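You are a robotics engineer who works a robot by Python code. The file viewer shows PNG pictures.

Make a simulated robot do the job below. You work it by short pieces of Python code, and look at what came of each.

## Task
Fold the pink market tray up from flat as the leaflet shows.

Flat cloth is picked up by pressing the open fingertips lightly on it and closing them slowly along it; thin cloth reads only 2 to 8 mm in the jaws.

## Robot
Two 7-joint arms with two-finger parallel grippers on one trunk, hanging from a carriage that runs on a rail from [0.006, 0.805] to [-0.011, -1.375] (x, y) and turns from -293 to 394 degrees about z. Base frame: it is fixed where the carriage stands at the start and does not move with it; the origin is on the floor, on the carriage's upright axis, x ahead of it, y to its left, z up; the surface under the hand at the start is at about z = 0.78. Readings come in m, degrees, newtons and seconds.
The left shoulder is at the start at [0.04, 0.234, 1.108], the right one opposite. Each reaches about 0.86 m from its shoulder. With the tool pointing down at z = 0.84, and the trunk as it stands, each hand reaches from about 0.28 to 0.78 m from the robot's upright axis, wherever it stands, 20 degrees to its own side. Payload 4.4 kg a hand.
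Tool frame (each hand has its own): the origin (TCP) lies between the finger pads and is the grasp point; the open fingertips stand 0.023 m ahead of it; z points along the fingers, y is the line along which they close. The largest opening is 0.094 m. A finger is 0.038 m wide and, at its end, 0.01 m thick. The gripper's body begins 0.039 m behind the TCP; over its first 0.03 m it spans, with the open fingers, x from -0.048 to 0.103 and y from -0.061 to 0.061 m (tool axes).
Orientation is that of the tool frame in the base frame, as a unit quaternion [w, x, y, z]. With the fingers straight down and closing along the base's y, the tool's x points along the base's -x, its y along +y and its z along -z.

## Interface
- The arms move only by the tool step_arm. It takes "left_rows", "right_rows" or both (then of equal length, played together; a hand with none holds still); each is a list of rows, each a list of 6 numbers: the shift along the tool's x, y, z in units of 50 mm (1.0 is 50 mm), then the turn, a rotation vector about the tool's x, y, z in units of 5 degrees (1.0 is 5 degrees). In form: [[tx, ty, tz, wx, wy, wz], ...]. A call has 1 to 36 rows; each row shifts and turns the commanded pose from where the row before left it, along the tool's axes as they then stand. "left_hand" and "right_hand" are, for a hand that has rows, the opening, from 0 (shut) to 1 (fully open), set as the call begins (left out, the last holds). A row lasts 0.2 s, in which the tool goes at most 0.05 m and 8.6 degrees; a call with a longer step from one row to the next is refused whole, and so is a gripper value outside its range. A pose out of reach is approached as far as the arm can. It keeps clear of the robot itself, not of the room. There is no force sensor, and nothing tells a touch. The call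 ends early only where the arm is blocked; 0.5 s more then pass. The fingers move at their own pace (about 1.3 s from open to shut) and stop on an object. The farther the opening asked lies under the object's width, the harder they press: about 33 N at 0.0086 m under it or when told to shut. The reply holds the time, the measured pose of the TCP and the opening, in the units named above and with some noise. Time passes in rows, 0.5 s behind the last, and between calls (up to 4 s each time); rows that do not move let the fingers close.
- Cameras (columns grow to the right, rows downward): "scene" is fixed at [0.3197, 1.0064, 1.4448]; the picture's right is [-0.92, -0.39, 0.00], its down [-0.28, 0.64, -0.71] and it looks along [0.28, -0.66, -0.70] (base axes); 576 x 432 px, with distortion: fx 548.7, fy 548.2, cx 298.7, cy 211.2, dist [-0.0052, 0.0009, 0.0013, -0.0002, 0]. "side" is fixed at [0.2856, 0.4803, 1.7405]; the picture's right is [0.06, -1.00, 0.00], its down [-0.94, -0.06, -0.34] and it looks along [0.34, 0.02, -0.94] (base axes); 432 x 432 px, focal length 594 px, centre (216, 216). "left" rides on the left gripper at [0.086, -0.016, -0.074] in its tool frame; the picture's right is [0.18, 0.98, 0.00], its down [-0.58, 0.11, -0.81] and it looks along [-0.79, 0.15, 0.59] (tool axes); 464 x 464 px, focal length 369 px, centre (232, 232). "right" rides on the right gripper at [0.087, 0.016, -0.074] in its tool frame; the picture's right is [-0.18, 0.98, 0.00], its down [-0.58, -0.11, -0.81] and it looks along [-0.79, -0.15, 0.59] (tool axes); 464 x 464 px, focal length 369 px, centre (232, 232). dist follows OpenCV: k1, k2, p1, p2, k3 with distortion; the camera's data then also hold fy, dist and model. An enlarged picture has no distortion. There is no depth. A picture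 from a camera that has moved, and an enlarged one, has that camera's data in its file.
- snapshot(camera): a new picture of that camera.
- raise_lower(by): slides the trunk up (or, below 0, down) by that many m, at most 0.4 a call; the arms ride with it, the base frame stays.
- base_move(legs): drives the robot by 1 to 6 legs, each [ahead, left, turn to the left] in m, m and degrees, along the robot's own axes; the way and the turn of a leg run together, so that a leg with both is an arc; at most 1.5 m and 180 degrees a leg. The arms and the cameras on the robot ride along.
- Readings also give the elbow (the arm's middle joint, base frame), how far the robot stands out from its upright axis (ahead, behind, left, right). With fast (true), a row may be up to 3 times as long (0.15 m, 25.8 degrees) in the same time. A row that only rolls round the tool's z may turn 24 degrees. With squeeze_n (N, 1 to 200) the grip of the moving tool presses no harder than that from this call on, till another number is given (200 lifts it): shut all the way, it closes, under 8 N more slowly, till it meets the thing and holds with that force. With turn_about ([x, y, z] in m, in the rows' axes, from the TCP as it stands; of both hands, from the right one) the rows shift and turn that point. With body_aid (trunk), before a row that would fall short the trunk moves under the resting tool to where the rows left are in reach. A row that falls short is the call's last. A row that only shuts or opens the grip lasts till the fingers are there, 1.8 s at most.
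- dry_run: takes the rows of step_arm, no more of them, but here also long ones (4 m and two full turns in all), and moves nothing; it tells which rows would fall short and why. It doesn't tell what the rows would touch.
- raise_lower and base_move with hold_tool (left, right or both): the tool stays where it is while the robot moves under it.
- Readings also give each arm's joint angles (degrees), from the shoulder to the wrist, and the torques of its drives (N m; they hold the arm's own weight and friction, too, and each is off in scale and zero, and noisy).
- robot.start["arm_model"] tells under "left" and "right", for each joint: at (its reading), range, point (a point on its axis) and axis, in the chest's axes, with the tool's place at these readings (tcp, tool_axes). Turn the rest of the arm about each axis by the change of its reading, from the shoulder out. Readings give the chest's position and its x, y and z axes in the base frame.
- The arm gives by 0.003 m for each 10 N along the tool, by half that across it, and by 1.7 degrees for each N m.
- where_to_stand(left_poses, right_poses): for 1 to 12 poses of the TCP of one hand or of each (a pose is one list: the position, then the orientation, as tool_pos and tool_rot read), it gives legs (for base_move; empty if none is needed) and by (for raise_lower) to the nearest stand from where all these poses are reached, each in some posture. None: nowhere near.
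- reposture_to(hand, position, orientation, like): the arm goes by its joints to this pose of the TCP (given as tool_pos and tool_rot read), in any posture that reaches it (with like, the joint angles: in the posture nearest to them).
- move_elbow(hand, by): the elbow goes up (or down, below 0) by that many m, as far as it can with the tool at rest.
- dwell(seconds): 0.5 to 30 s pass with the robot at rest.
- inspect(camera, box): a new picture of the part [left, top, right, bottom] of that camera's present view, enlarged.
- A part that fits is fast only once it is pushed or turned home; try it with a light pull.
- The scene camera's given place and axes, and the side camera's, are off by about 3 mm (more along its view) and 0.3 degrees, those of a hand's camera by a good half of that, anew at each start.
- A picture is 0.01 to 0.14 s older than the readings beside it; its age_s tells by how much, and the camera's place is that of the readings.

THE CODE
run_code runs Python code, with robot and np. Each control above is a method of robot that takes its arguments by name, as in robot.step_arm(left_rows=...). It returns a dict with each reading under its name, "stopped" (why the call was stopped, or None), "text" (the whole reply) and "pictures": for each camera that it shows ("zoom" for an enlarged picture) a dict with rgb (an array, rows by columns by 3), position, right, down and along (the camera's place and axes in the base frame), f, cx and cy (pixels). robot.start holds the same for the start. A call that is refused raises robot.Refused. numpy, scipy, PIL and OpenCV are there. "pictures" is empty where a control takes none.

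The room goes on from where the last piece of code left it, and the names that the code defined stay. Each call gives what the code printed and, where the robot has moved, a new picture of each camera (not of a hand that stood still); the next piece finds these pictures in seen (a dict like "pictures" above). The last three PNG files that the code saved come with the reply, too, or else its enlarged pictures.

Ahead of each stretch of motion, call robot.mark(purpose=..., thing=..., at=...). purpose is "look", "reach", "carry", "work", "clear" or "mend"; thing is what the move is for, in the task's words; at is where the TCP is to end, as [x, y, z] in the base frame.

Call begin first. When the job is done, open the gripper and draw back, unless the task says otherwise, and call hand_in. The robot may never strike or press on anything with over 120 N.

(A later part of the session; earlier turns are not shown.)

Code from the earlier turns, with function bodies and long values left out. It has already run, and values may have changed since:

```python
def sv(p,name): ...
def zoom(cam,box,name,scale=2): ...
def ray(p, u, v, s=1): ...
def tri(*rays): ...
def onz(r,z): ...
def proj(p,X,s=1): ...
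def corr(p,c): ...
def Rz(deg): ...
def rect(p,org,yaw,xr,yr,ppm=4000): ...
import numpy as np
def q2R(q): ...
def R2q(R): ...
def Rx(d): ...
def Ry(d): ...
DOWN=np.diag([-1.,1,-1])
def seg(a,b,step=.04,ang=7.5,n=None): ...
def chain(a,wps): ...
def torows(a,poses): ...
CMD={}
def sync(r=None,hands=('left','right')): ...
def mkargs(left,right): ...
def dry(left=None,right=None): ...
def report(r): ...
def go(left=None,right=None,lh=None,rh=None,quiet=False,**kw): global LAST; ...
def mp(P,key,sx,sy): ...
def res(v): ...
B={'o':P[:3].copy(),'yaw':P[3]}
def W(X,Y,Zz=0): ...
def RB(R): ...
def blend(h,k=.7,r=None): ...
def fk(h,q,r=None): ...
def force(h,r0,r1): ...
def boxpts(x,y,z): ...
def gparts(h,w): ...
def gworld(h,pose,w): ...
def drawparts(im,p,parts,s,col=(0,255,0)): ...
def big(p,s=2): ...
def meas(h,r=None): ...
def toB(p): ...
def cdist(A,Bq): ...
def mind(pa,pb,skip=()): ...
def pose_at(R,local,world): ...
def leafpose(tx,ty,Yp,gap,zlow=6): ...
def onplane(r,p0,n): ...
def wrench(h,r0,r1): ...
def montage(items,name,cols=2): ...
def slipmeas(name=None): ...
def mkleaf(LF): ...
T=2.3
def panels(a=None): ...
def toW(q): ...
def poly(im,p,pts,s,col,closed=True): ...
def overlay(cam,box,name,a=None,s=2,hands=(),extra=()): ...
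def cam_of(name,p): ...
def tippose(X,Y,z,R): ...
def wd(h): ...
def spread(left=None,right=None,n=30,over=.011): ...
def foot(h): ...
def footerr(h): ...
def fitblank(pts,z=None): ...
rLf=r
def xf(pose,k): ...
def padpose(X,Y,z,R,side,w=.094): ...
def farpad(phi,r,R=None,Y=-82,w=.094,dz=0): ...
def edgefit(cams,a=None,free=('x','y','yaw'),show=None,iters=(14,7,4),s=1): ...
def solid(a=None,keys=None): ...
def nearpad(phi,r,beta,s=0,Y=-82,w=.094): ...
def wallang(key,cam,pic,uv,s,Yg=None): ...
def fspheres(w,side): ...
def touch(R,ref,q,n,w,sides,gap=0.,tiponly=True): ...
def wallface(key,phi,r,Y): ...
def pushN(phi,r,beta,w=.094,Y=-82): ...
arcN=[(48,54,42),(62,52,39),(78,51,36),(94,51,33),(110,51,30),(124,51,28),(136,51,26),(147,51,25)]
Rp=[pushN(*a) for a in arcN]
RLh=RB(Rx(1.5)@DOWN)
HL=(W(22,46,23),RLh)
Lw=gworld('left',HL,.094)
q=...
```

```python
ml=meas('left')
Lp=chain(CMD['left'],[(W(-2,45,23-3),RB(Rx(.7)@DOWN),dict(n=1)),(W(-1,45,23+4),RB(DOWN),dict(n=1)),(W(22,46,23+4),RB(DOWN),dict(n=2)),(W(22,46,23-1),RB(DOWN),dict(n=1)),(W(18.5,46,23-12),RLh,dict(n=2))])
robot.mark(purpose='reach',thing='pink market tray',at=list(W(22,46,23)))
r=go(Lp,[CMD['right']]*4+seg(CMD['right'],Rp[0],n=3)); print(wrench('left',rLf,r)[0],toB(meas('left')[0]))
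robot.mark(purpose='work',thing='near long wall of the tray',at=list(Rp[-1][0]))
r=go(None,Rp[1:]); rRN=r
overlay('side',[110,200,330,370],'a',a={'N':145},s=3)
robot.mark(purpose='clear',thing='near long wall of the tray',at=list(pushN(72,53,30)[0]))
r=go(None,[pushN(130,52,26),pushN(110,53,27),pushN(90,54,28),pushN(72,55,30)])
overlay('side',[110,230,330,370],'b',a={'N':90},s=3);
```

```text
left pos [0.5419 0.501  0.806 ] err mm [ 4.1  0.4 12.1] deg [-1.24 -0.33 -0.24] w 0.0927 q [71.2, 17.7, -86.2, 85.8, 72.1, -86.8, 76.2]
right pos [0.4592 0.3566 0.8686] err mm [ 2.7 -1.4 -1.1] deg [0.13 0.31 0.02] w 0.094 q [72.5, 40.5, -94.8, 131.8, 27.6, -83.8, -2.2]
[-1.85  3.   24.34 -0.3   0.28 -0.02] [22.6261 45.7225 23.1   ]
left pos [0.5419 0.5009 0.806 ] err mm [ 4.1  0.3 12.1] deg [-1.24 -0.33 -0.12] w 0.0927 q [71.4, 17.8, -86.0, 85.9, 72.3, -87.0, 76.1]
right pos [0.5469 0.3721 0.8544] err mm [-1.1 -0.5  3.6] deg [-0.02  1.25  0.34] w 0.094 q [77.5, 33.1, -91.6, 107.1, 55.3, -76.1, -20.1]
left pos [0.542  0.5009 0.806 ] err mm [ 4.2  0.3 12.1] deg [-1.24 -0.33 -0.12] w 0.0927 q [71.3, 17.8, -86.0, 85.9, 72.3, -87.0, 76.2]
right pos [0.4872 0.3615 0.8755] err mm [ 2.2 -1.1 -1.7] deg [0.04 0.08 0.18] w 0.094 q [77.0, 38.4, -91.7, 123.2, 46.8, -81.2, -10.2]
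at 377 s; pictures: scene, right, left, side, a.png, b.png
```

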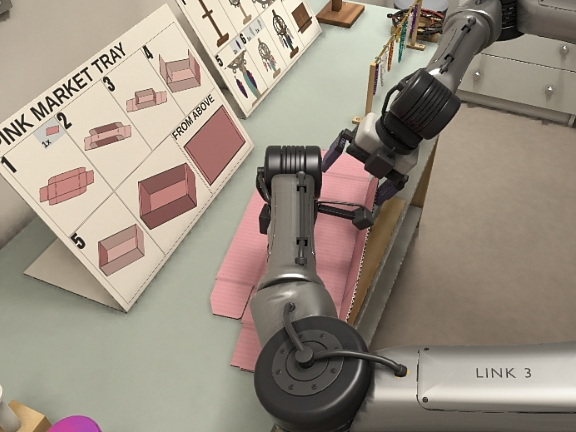

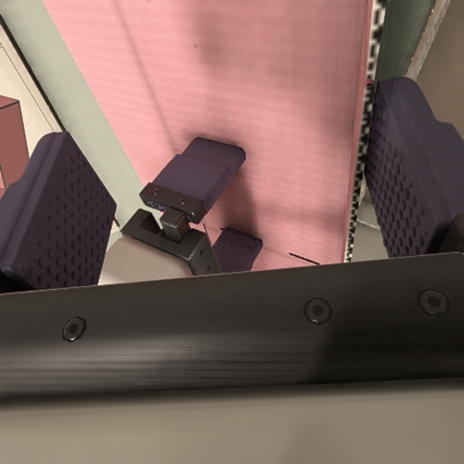

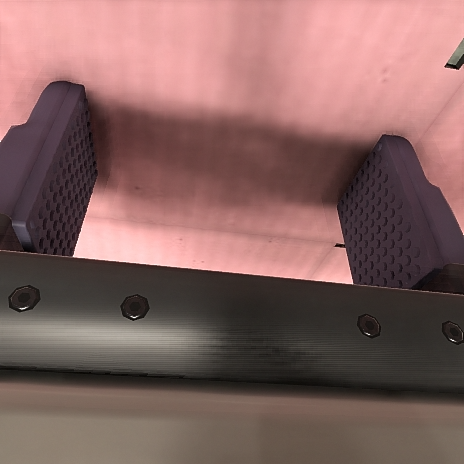

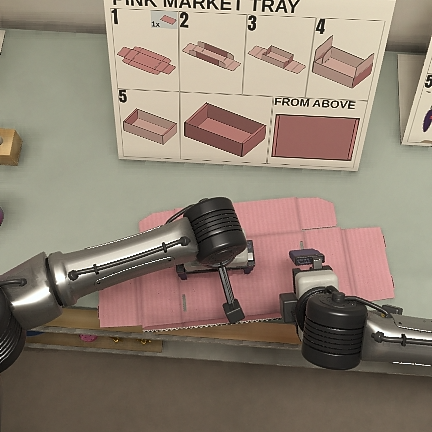

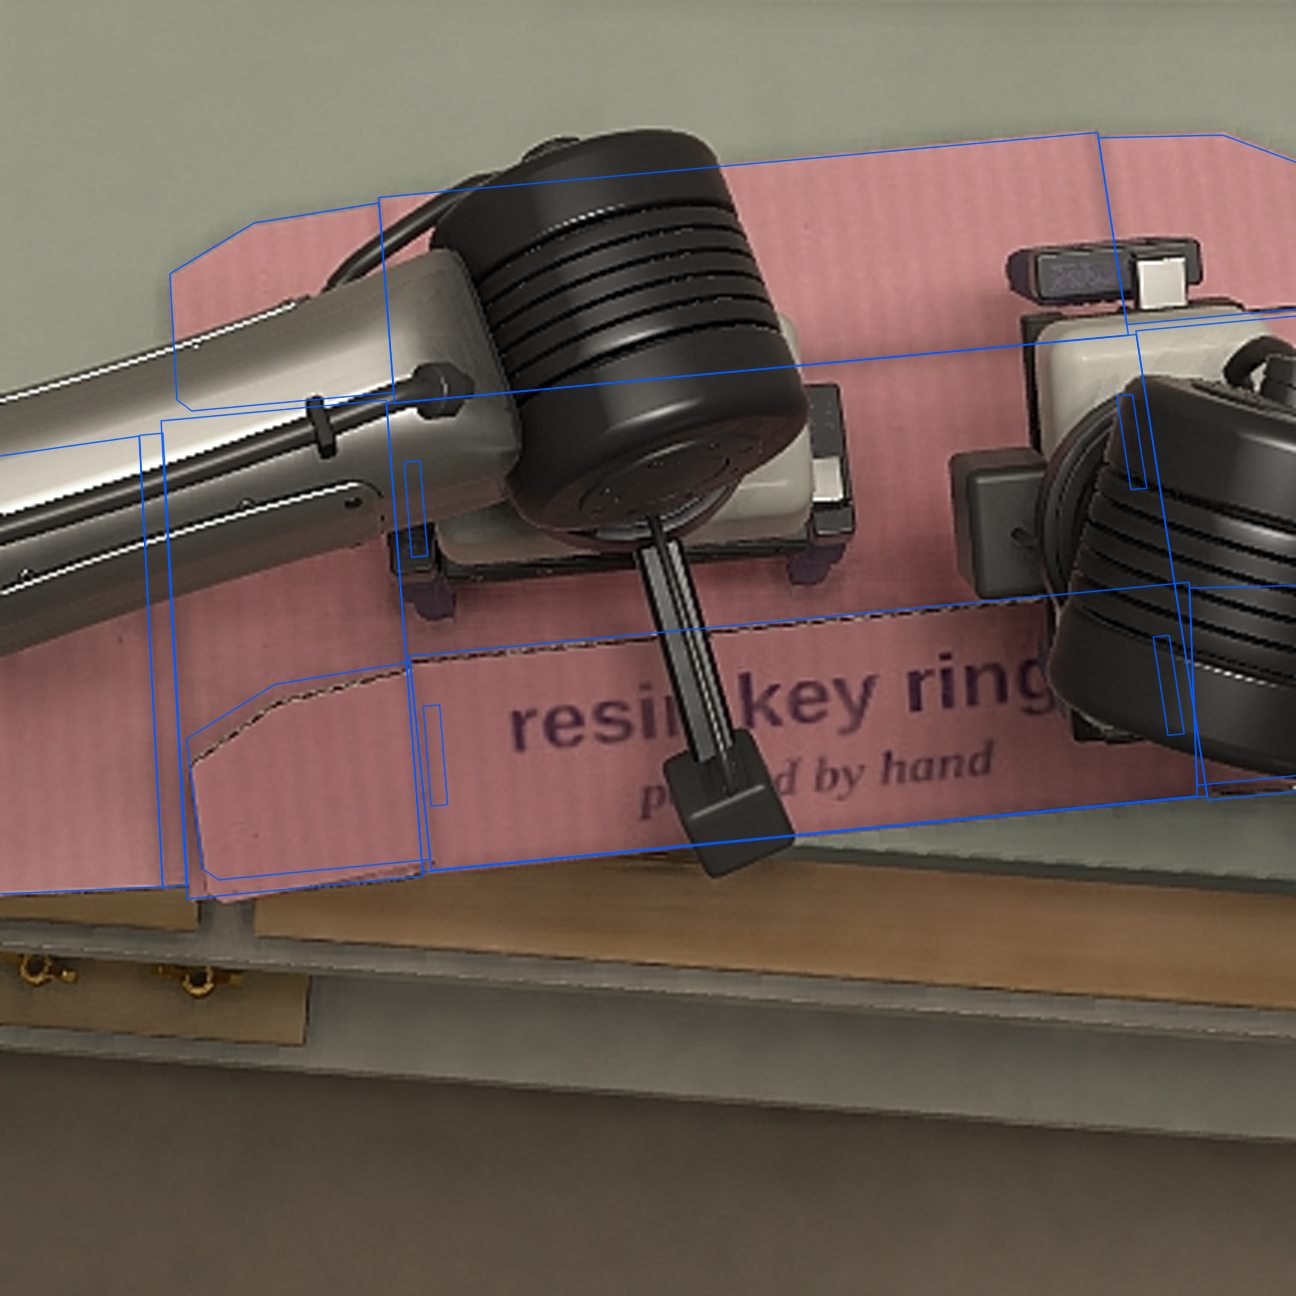

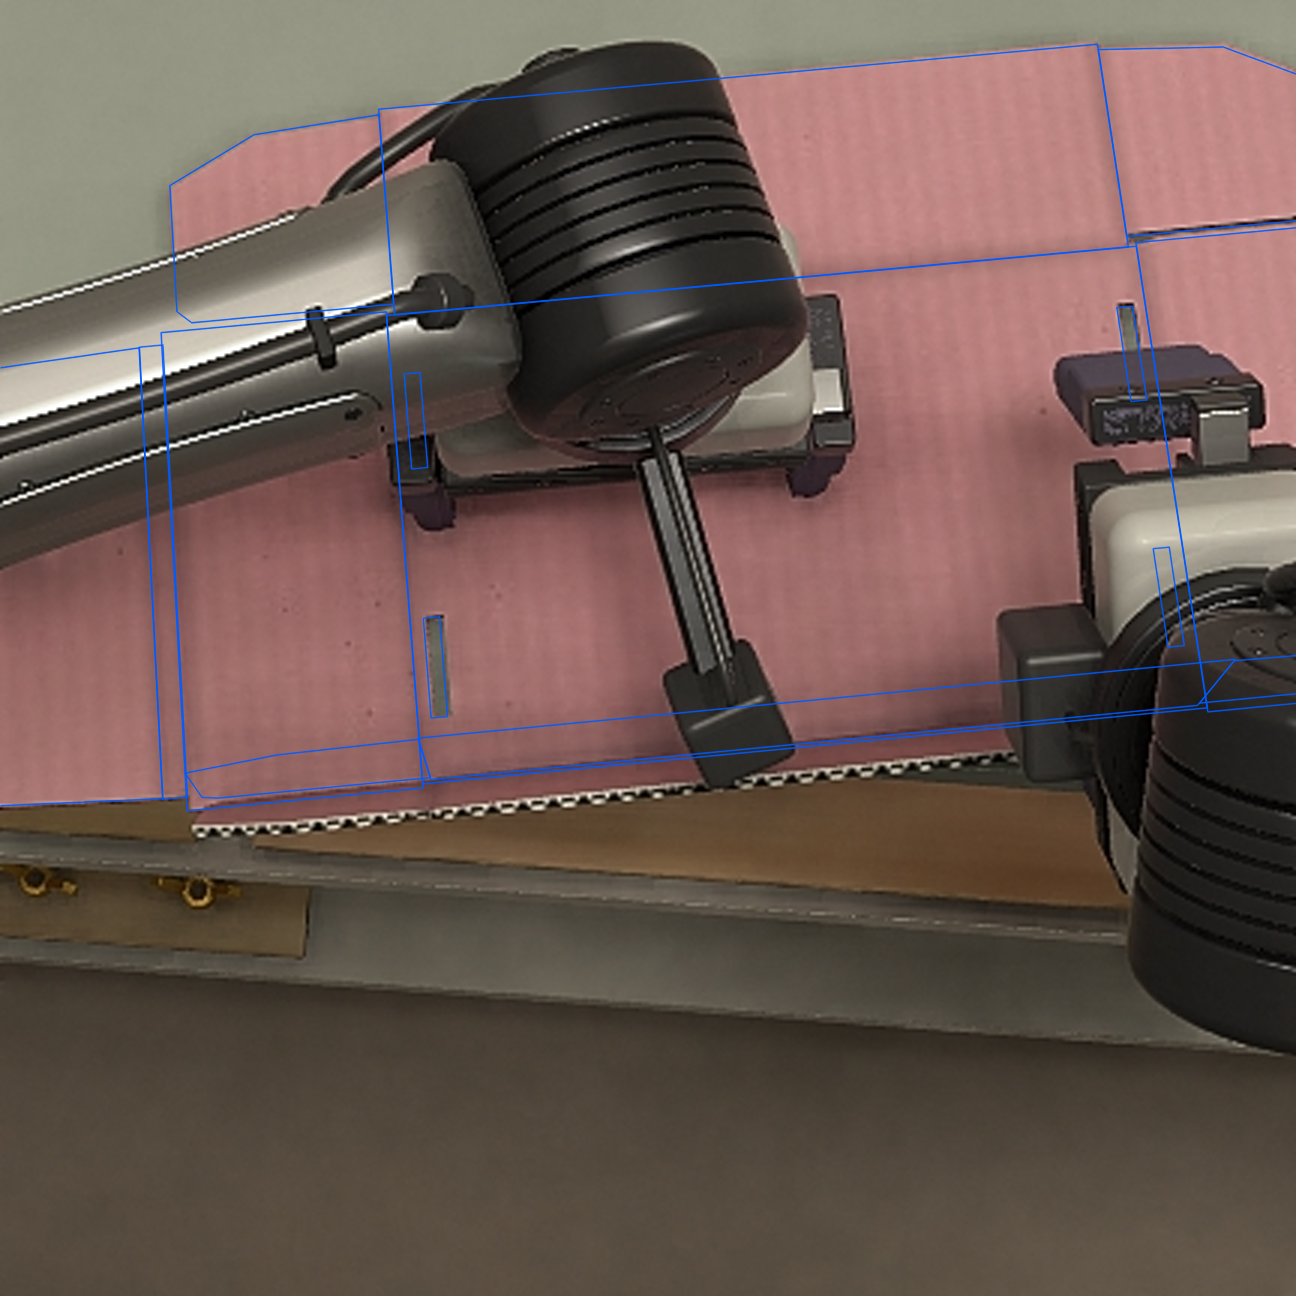

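```python
print(wallang('N','side','a',(800,622),3),wallang('N','side','b',(600,797),3))
Rp=[pushN(*a) for a in [(90,52,29),(110,51,27),(130,51,25),(147,51,22),(160,51,19)]]
robot.mark(purpose='work',thing='near long wall of the tray',at=list(pushN(175,51,15)[0]))
r=go(None,Rp); print(r['right_joint torques'],rRN['right_joint torques'])
overlay('side',[110,200,330,370],'a',a={'N':158},s=3); overlay('left',[0,0,464,260],'b',a={'N':158});
```

```text
143.75 73.5
left pos [0.5423 0.5006 0.806 ] err mm [ 4.5 -0.  12.1] deg [-1.35 -0.46  0.1 ] w 0.0927 q [71.2, 17.7, -86.1, 85.6, 72.1, -86.8, 76.1]
right pos [0.5551 0.3733 0.845 ] err mm [-2.1 -0.8  7.8] deg [-0.48  2.31  0.59] w 0.094 q [77.1, 30.9, -90.9, 101.2, 62.6, -77.3, -25.5]
[16.53, -0.43, 7.7, -3.74, -2.03, 1.81, 0.24] [20.56, 0.1, 9.76, -3.04, -1.28, 0.54, -0.06]
at 380 s; pictures: scene, right, side, a.png, b.png
```

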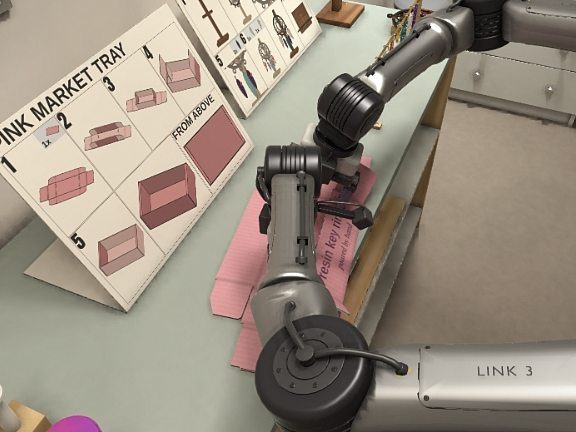

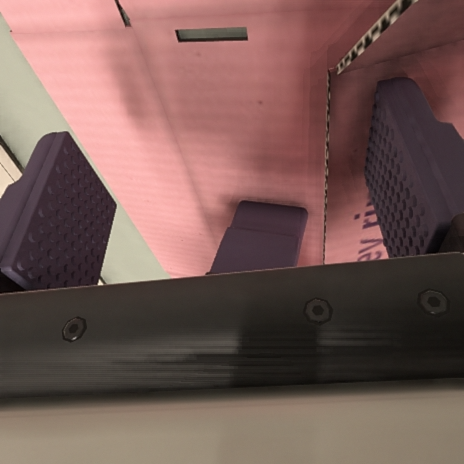

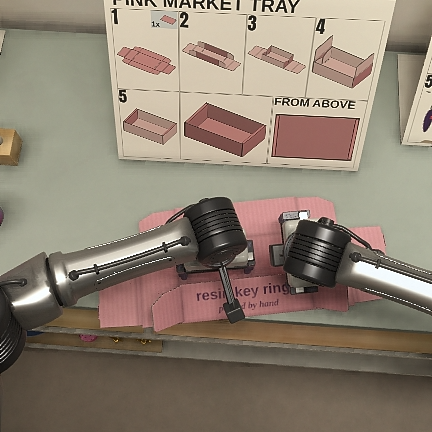

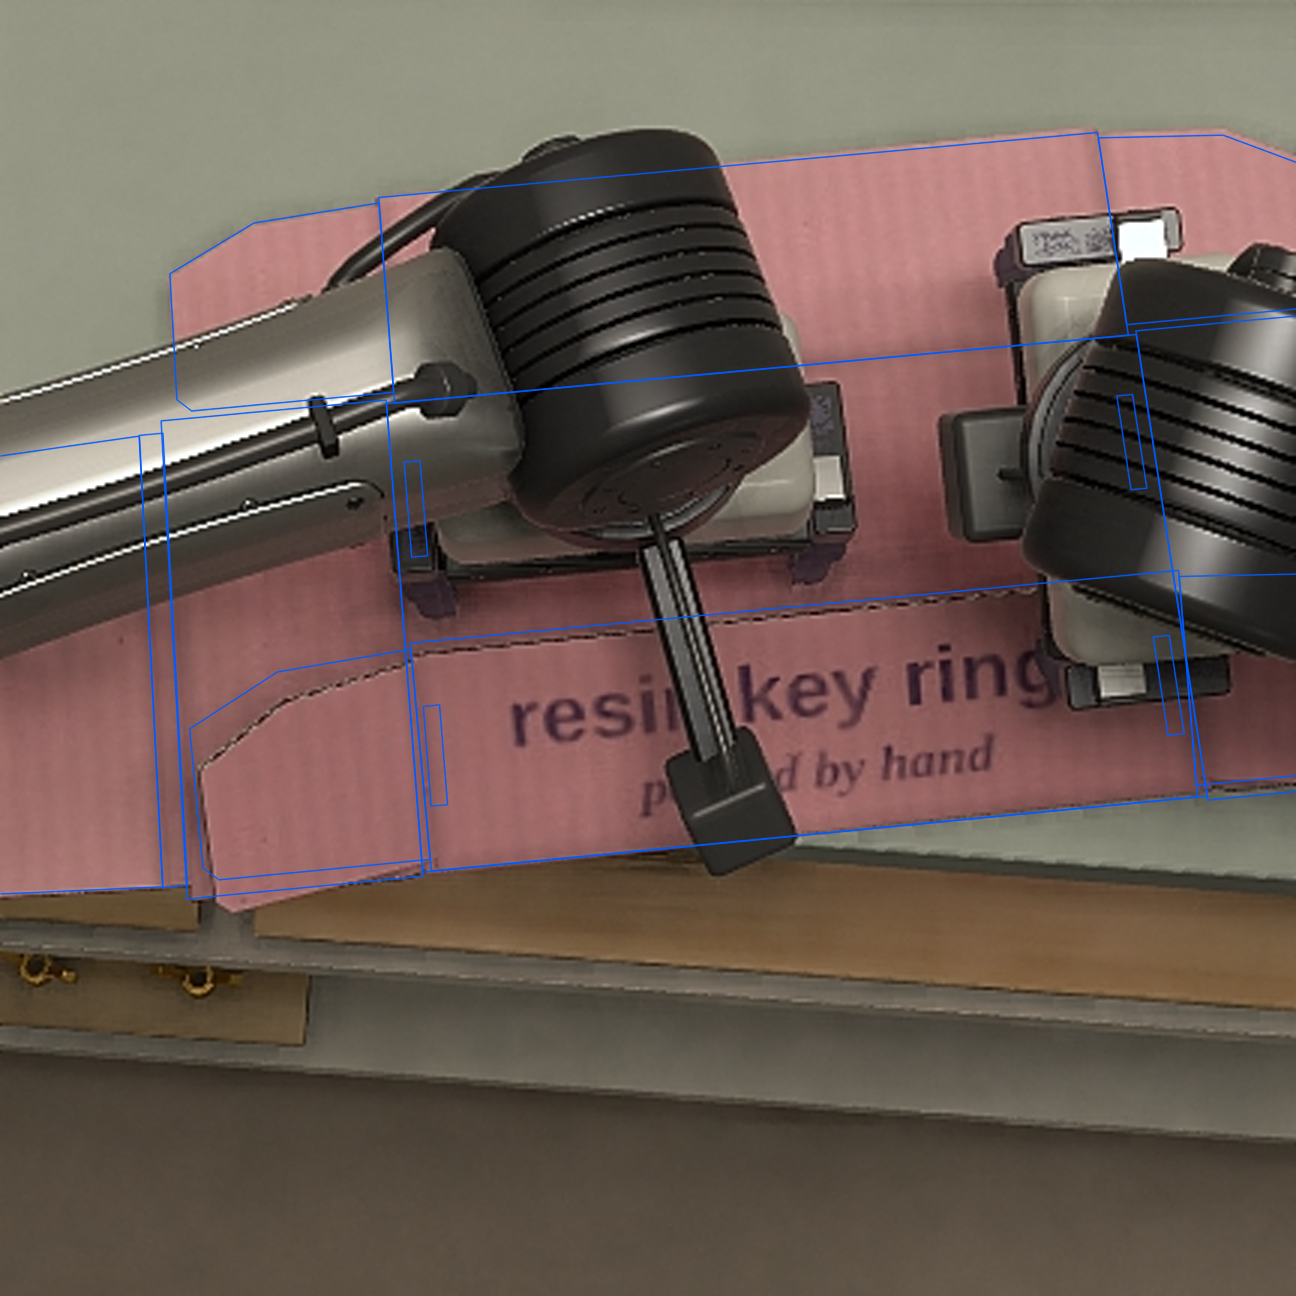

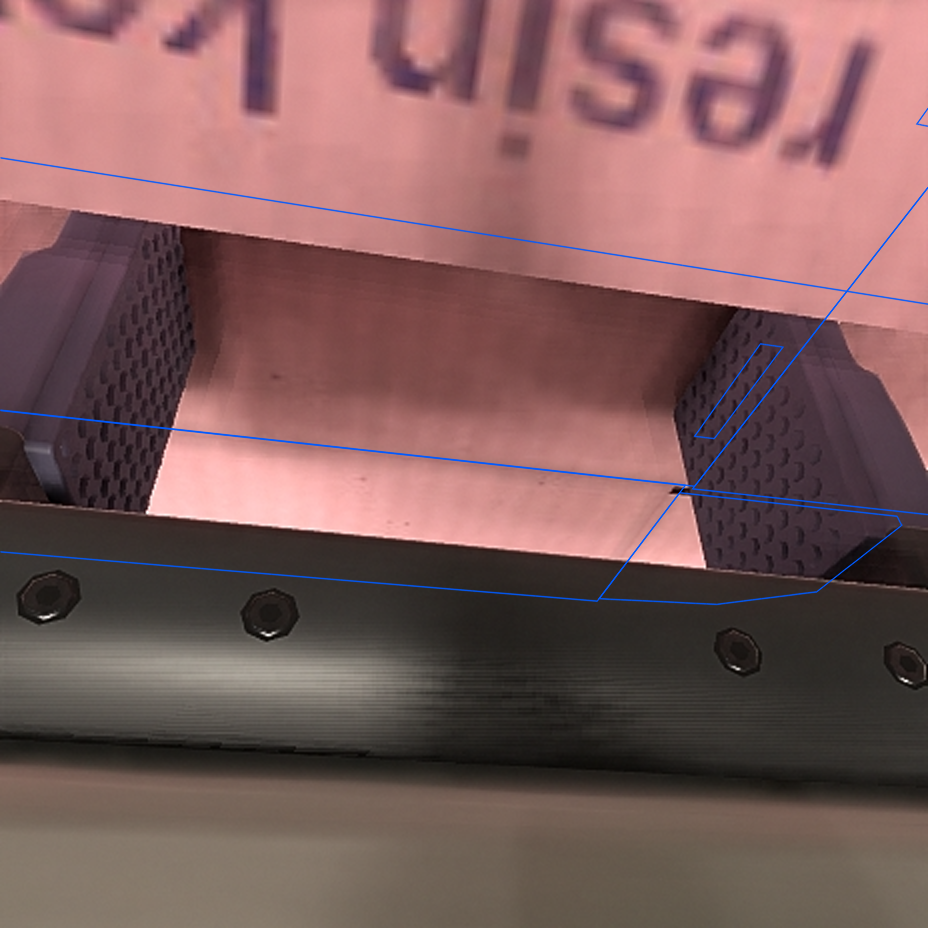

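```python
r=go(None,[pushN(154,51,20)],quiet=True); r=robot.dwell(seconds=4); LAST=r; report(r)
overlay('left',[0,0,464,260],'cc',a={'N':150})
q=pushN(58,56,30)
robot.mark(purpose='clear',thing='near long wall of the tray',at=list(q[0]))
r=go(None,[pushN(135,52,22),pushN(115,53,24),pushN(95,54,26),pushN(76,55,28),q])
overlay('side',[110,230,330,370],'a',a={'N':75},s=3); overlay('right',[232,0,464,260],'b',a={'N':75},hands=['right']);
```

```text
left pos [0.5424 0.5005 0.806 ] err mm [ 4.6 -0.1 12.1] deg [-1.35 -0.46  0.1 ] w 0.0927 q [71.2, 17.7, -86.1, 85.6, 72.1, -86.8, 76.2]
right pos [0.556  0.3735 0.8429] err mm [ 1.5 -0.2  0.4] deg [-0.15  1.21  0.56] w 0.094 q [76.7, 31.3, -91.2, 102.2, 60.0, -76.3, -24.3]
left pos [0.5411 0.4996 0.8064] err mm [ 3.3 -1.  12.5] deg [-1.35 -0.46  0.1 ] w 0.0927 q [71.3, 17.7, -86.1, 85.7, 72.2, -86.9, 76.2]
right pos [0.4747 0.3607 0.8739] err mm [2.5 0.2 1.9] deg [-0.08 -0.01  0.31] w 0.094 q [77.0, 38.6, -92.8, 125.5, 45.7, -82.1, -8.1]
at 387 s; pictures: scene, right, side, cc.png, a.png, b.png
```

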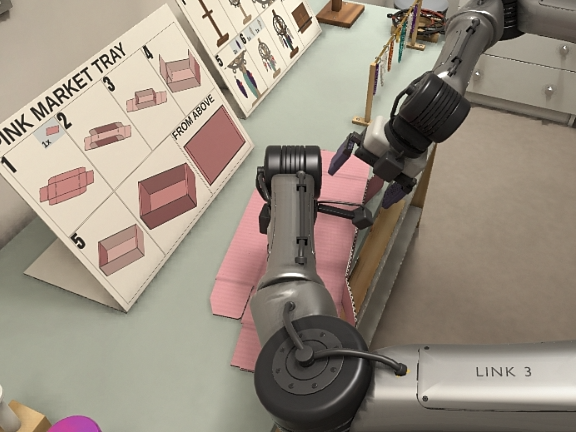

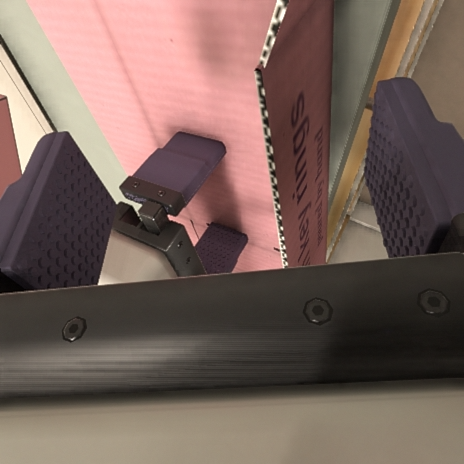

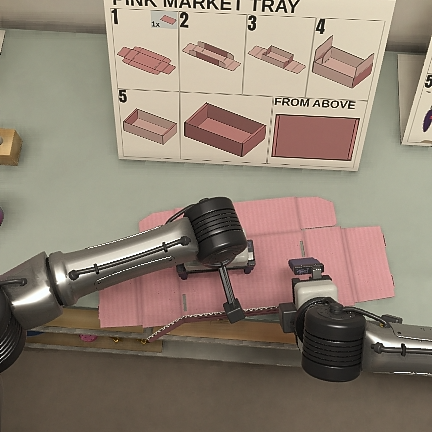

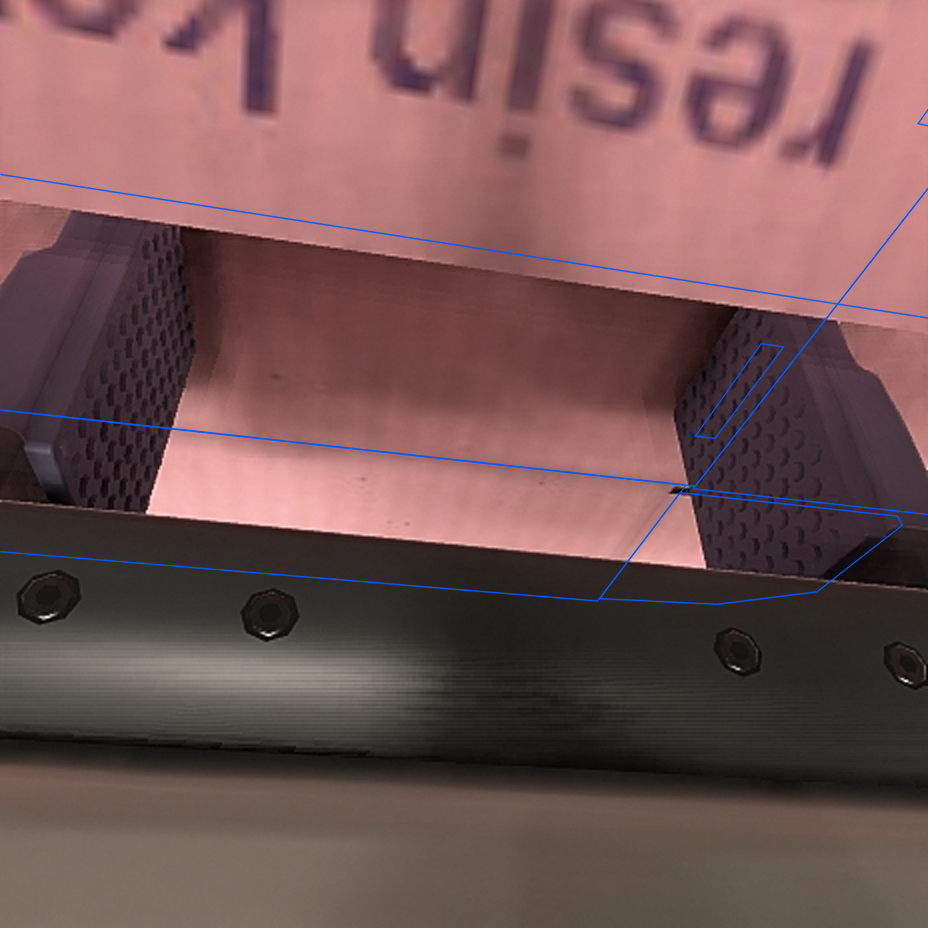

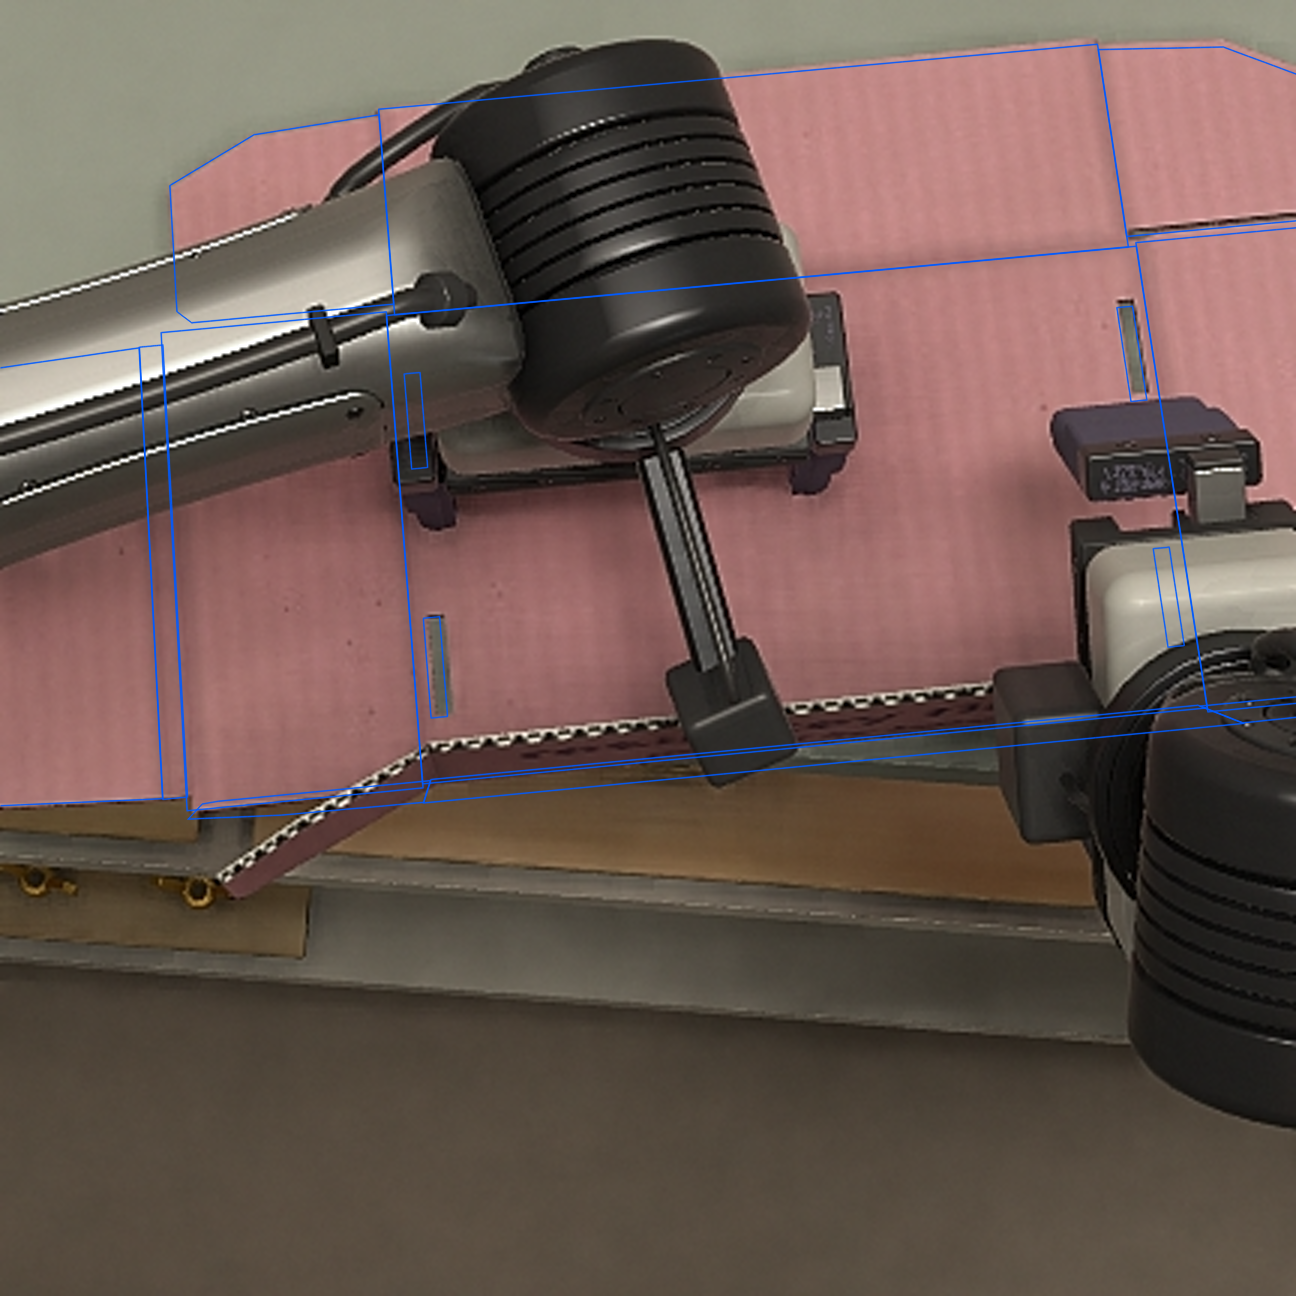

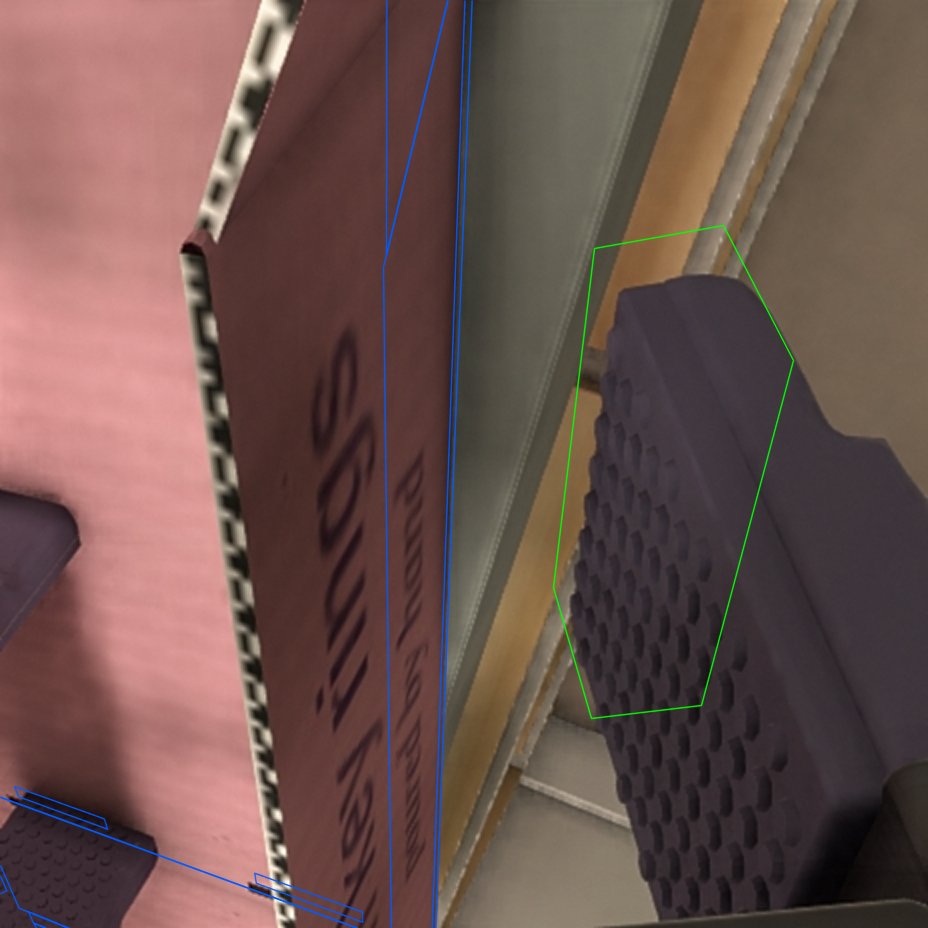

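```python
print(wallang('N','side','a',(600,730),3))
zoom('scene',[325,255,385,335],'a'); zoom('side',[135,300,195,350],'b'); zoom('scene',[345,140,425,215],'cc');
```

```text
88.75
at 387 s; pictures: a.png, b.png, cc.png
```

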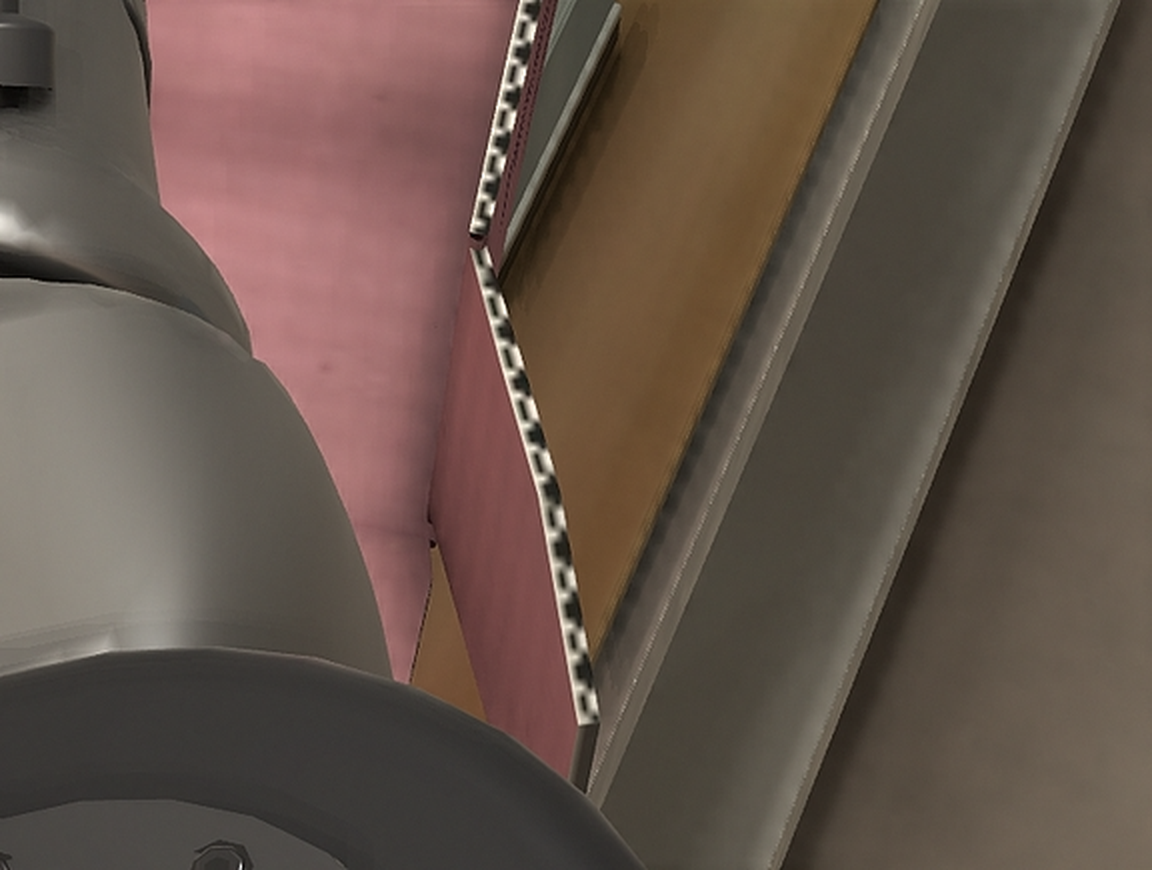

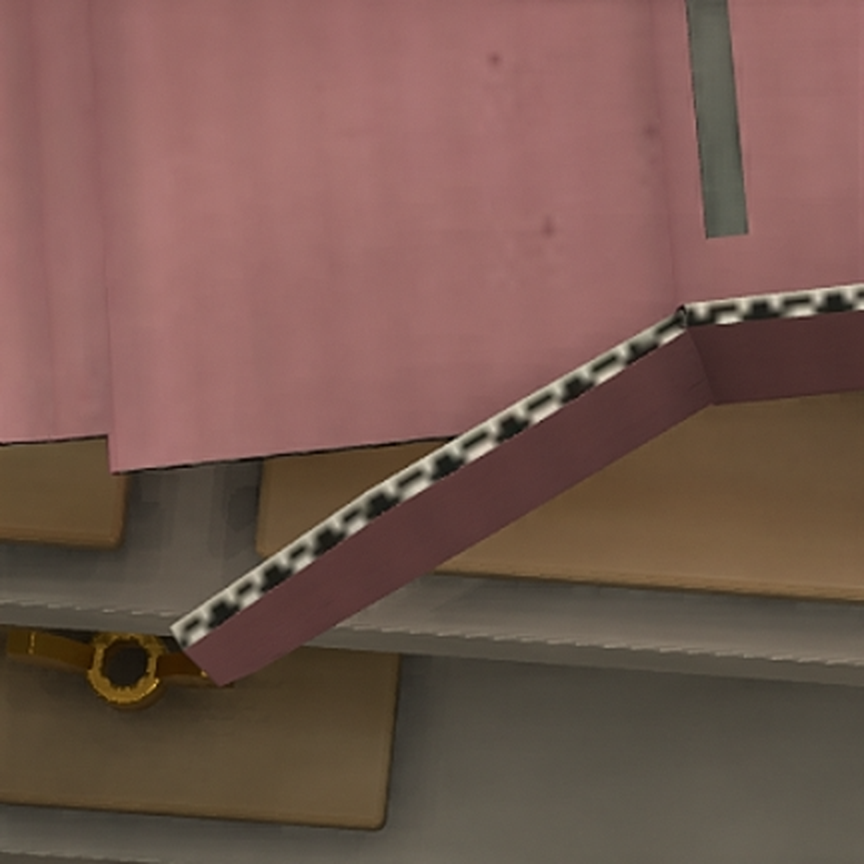

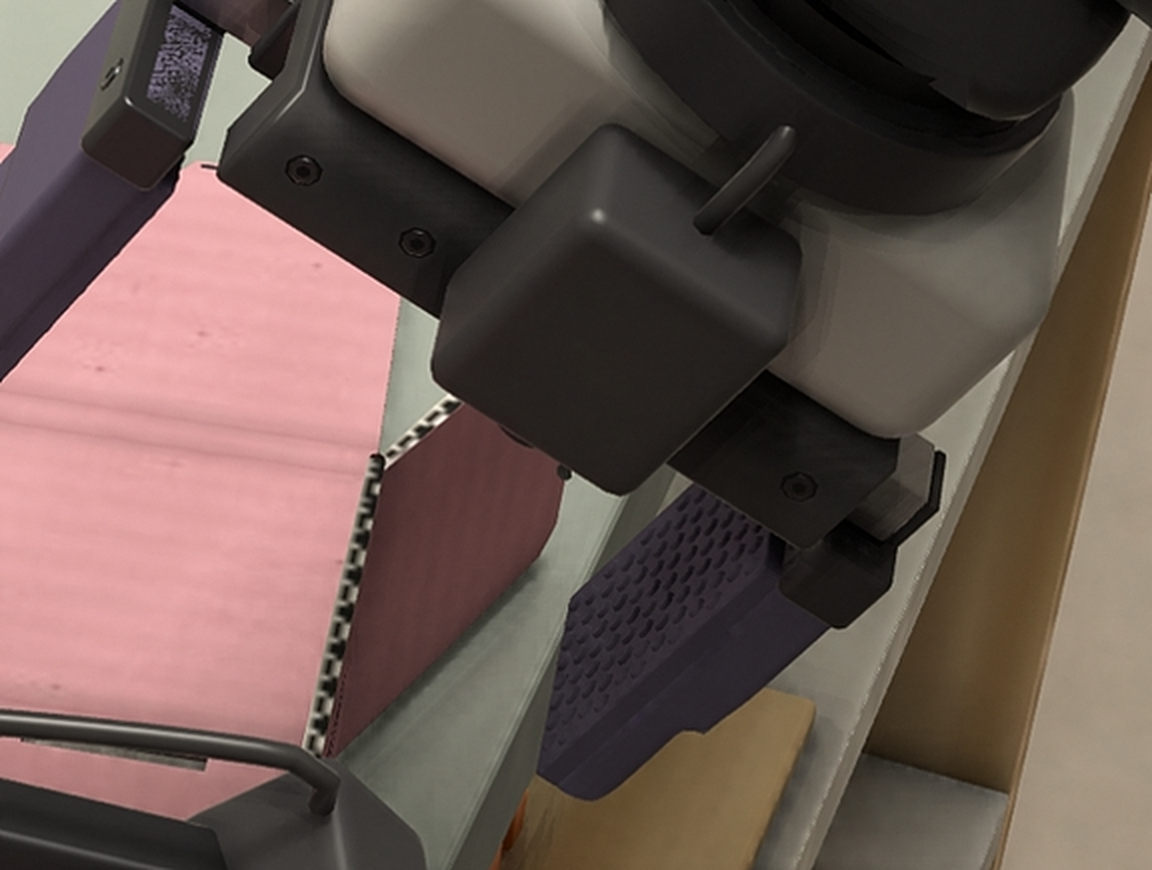

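```python
B['yaw']+=.3; B['o']=B['o']+[.0006,0,0]
ANG={'N':89,'eNL':-25,'eNR':-25}
blend('right',.7)
RRf=RB(Ry(2.2)@Rz(90)@DOWN); RLh=RB(Rx(1.5)@DOWN)
Lp=chain(CMD['left'],[(W(21,46,23-3),RB(Rx(.7)@DOWN),dict(n=1)),(W(20,46,23+4),RB(DOWN),dict(n=1)),(W(-21,46,23+4),RB(DOWN),dict(n=3)),(W(-21,46,23-1),RB(DOWN),dict(n=1)),(W(-24.5,46,23-14),RLh,dict(n=2))])
Rp=chain(CMD['right'],[(W(-58,-84,118),RB(Ry(-23)@Rz(90)@DOWN),dict(n=1)),(W(-25,-86,118),RB(Ry(-16)@Rz(90)@DOWN),dict(n=1)),(W(15,-86,104),RB(Ry(-9)@Rz(90)@DOWN),dict(n=1)),(W(55,-84,78),RB(Ry(-2)@Rz(90)@DOWN),dict(n=1)),
  (*padpose(134,-82,22,RRf,-1),dict(n=2)),(*padpose(134.5,-82,5,RRf,-1),dict(n=1)),(*padpose(134,-82,-2,RRf,-1),dict(n=2))])
S=solid(ANG); prev=CMD['right']
for i,q in enumerate(Rp):
    for qq in seg(prev,q,n=2):
        g=gworld('right',qq,.094); print(toB(qq[0]),mind(g,gworld('left',Lp[min(i,len(Lp)-1)],.094)),mind(g,S))
    prev=q
```

```text
[-62.8007 -82.8578 104.2183] (np.float64(60.7), 'box', 'cam') (np.float64(24.8), 'tipp', 'eNR')
[-58. -84. 118.] (np.float64(55.5), 'box', 'wrist') (np.float64(28.8), 'tipp', 'N')
[-41.5 -85.  118. ] (np.float64(47.1), 'box', 'wrist') (np.float64(21.2), 'tipp', 'N')
[-25. -86. 118.] (np.float64(40.1), 'box', 'wrist') (np.float64(19.2), 'tipp', 'N')
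[ -5. -86. 111.] (np.float64(26.4), 'box', 'wrist') (np.float64(18.4), 'tipp', 'N')
[ 15. -86. 104.] (np.float64(25.2), 'box', 'wrist') (np.float64(31.0), 'tipp', 'N')
[ 35. -85.  91.] (np.float64(29.5), 'box', 'wrist') (np.float64(45.5), 'finp', 'N')
[ 55. -84.  78.] (np.float64(42.1), 'box', 'wrist') (np.float64(53.0), 'tipp', 'base')
[ 63.2294 -83.5     69.6218] (np.float64(49.8), 'finp', 'finm') (np.float64(45.7), 'tipp', 'base')
[ 71.4588 -83.      61.2436] (np.float64(50.6), 'finp', 'finm') (np.float64(38.1), 'tipm', 'F')
[ 79.6882 -82.5     52.8655] (np.float64(52.7), 'finp', 'finm') (np.float64(28.9), 'tipm', 'F')
[ 87.9176 -82.      44.4873] (np.float64(56.0), 'finp', 'finm') (np.float64(20.2), 'tipm', 'F')
[ 88.1676 -82.      35.9873] (np.float64(56.8), 'finp', 'finm') (np.float64(12.2), 'tipm', 'F')
[ 88.4176 -82.      27.4873] (np.float64(56.5), 'wrist', 'wrist') (np.float64(5.7), 'tipm', 'F')
[ 88.2926 -82.      25.7373] (np.float64(57.6), 'wrist', 'wrist') (np.float64(4.6), 'tipp', 'base')
[ 88.1676 -82.      23.9873] (np.float64(56.9), 'wrist', 'wrist') (np.float64(2.8), 'tipp', 'base')
[ 88.0426 -82.      22.2373] (np.float64(56.3), 'wrist', 'wrist') (np.float64(1.1), 'tipp', 'base')
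[ 87.9176 -82.      20.4873] (np.float64(55.8), 'wrist', 'wrist') (np.float64(0.0), 'tipp', 'base')
at 387 s; pictures: none, as the robot has not moved
```

```python
robot.mark(purpose='reach',thing='far long wall of the tray',at=list(Rp[-1][0]))
r=go(Lp,Rp); print(wrench('left',rLf,r)[0],toB(meas('left')[0]),toB(meas('right')[0]),r['right_joint torques']); rR2=r
overlay('right',[0,60,240,300],'b',a=ANG,hands=['right']); overlay('side',[110,190,400,370],'a',a=ANG,s=3);
```

```text
left pos [0.5002 0.4945 0.806 ] err mm [ 4.5  0.8 14.1] deg [-1.36 -0.35 -0.08] w 0.0933 q [70.1, 19.4, -87.1, 94.6, 71.0, -87.8, 83.5]
right pos [0.6276 0.3843 0.8045] err mm [ 0.1 -1.4  1.1] deg [-0.13 -0.1   0.13] w 0.0939 q [75.5, 16.6, -88.9, 65.4, 80.0, -83.1, -49.2]
[ 0.14  3.03 32.1   0.04  0.62  0.  ] [-19.9287  46.0754  23.1   ] [ 87.8345 -83.3923  21.6   ] [21.68, -1.37, 9.58, -0.6, 0.27, 0.3, 0.19]
at 389 s; pictures: scene, right, left, side, b.png, a.png
```

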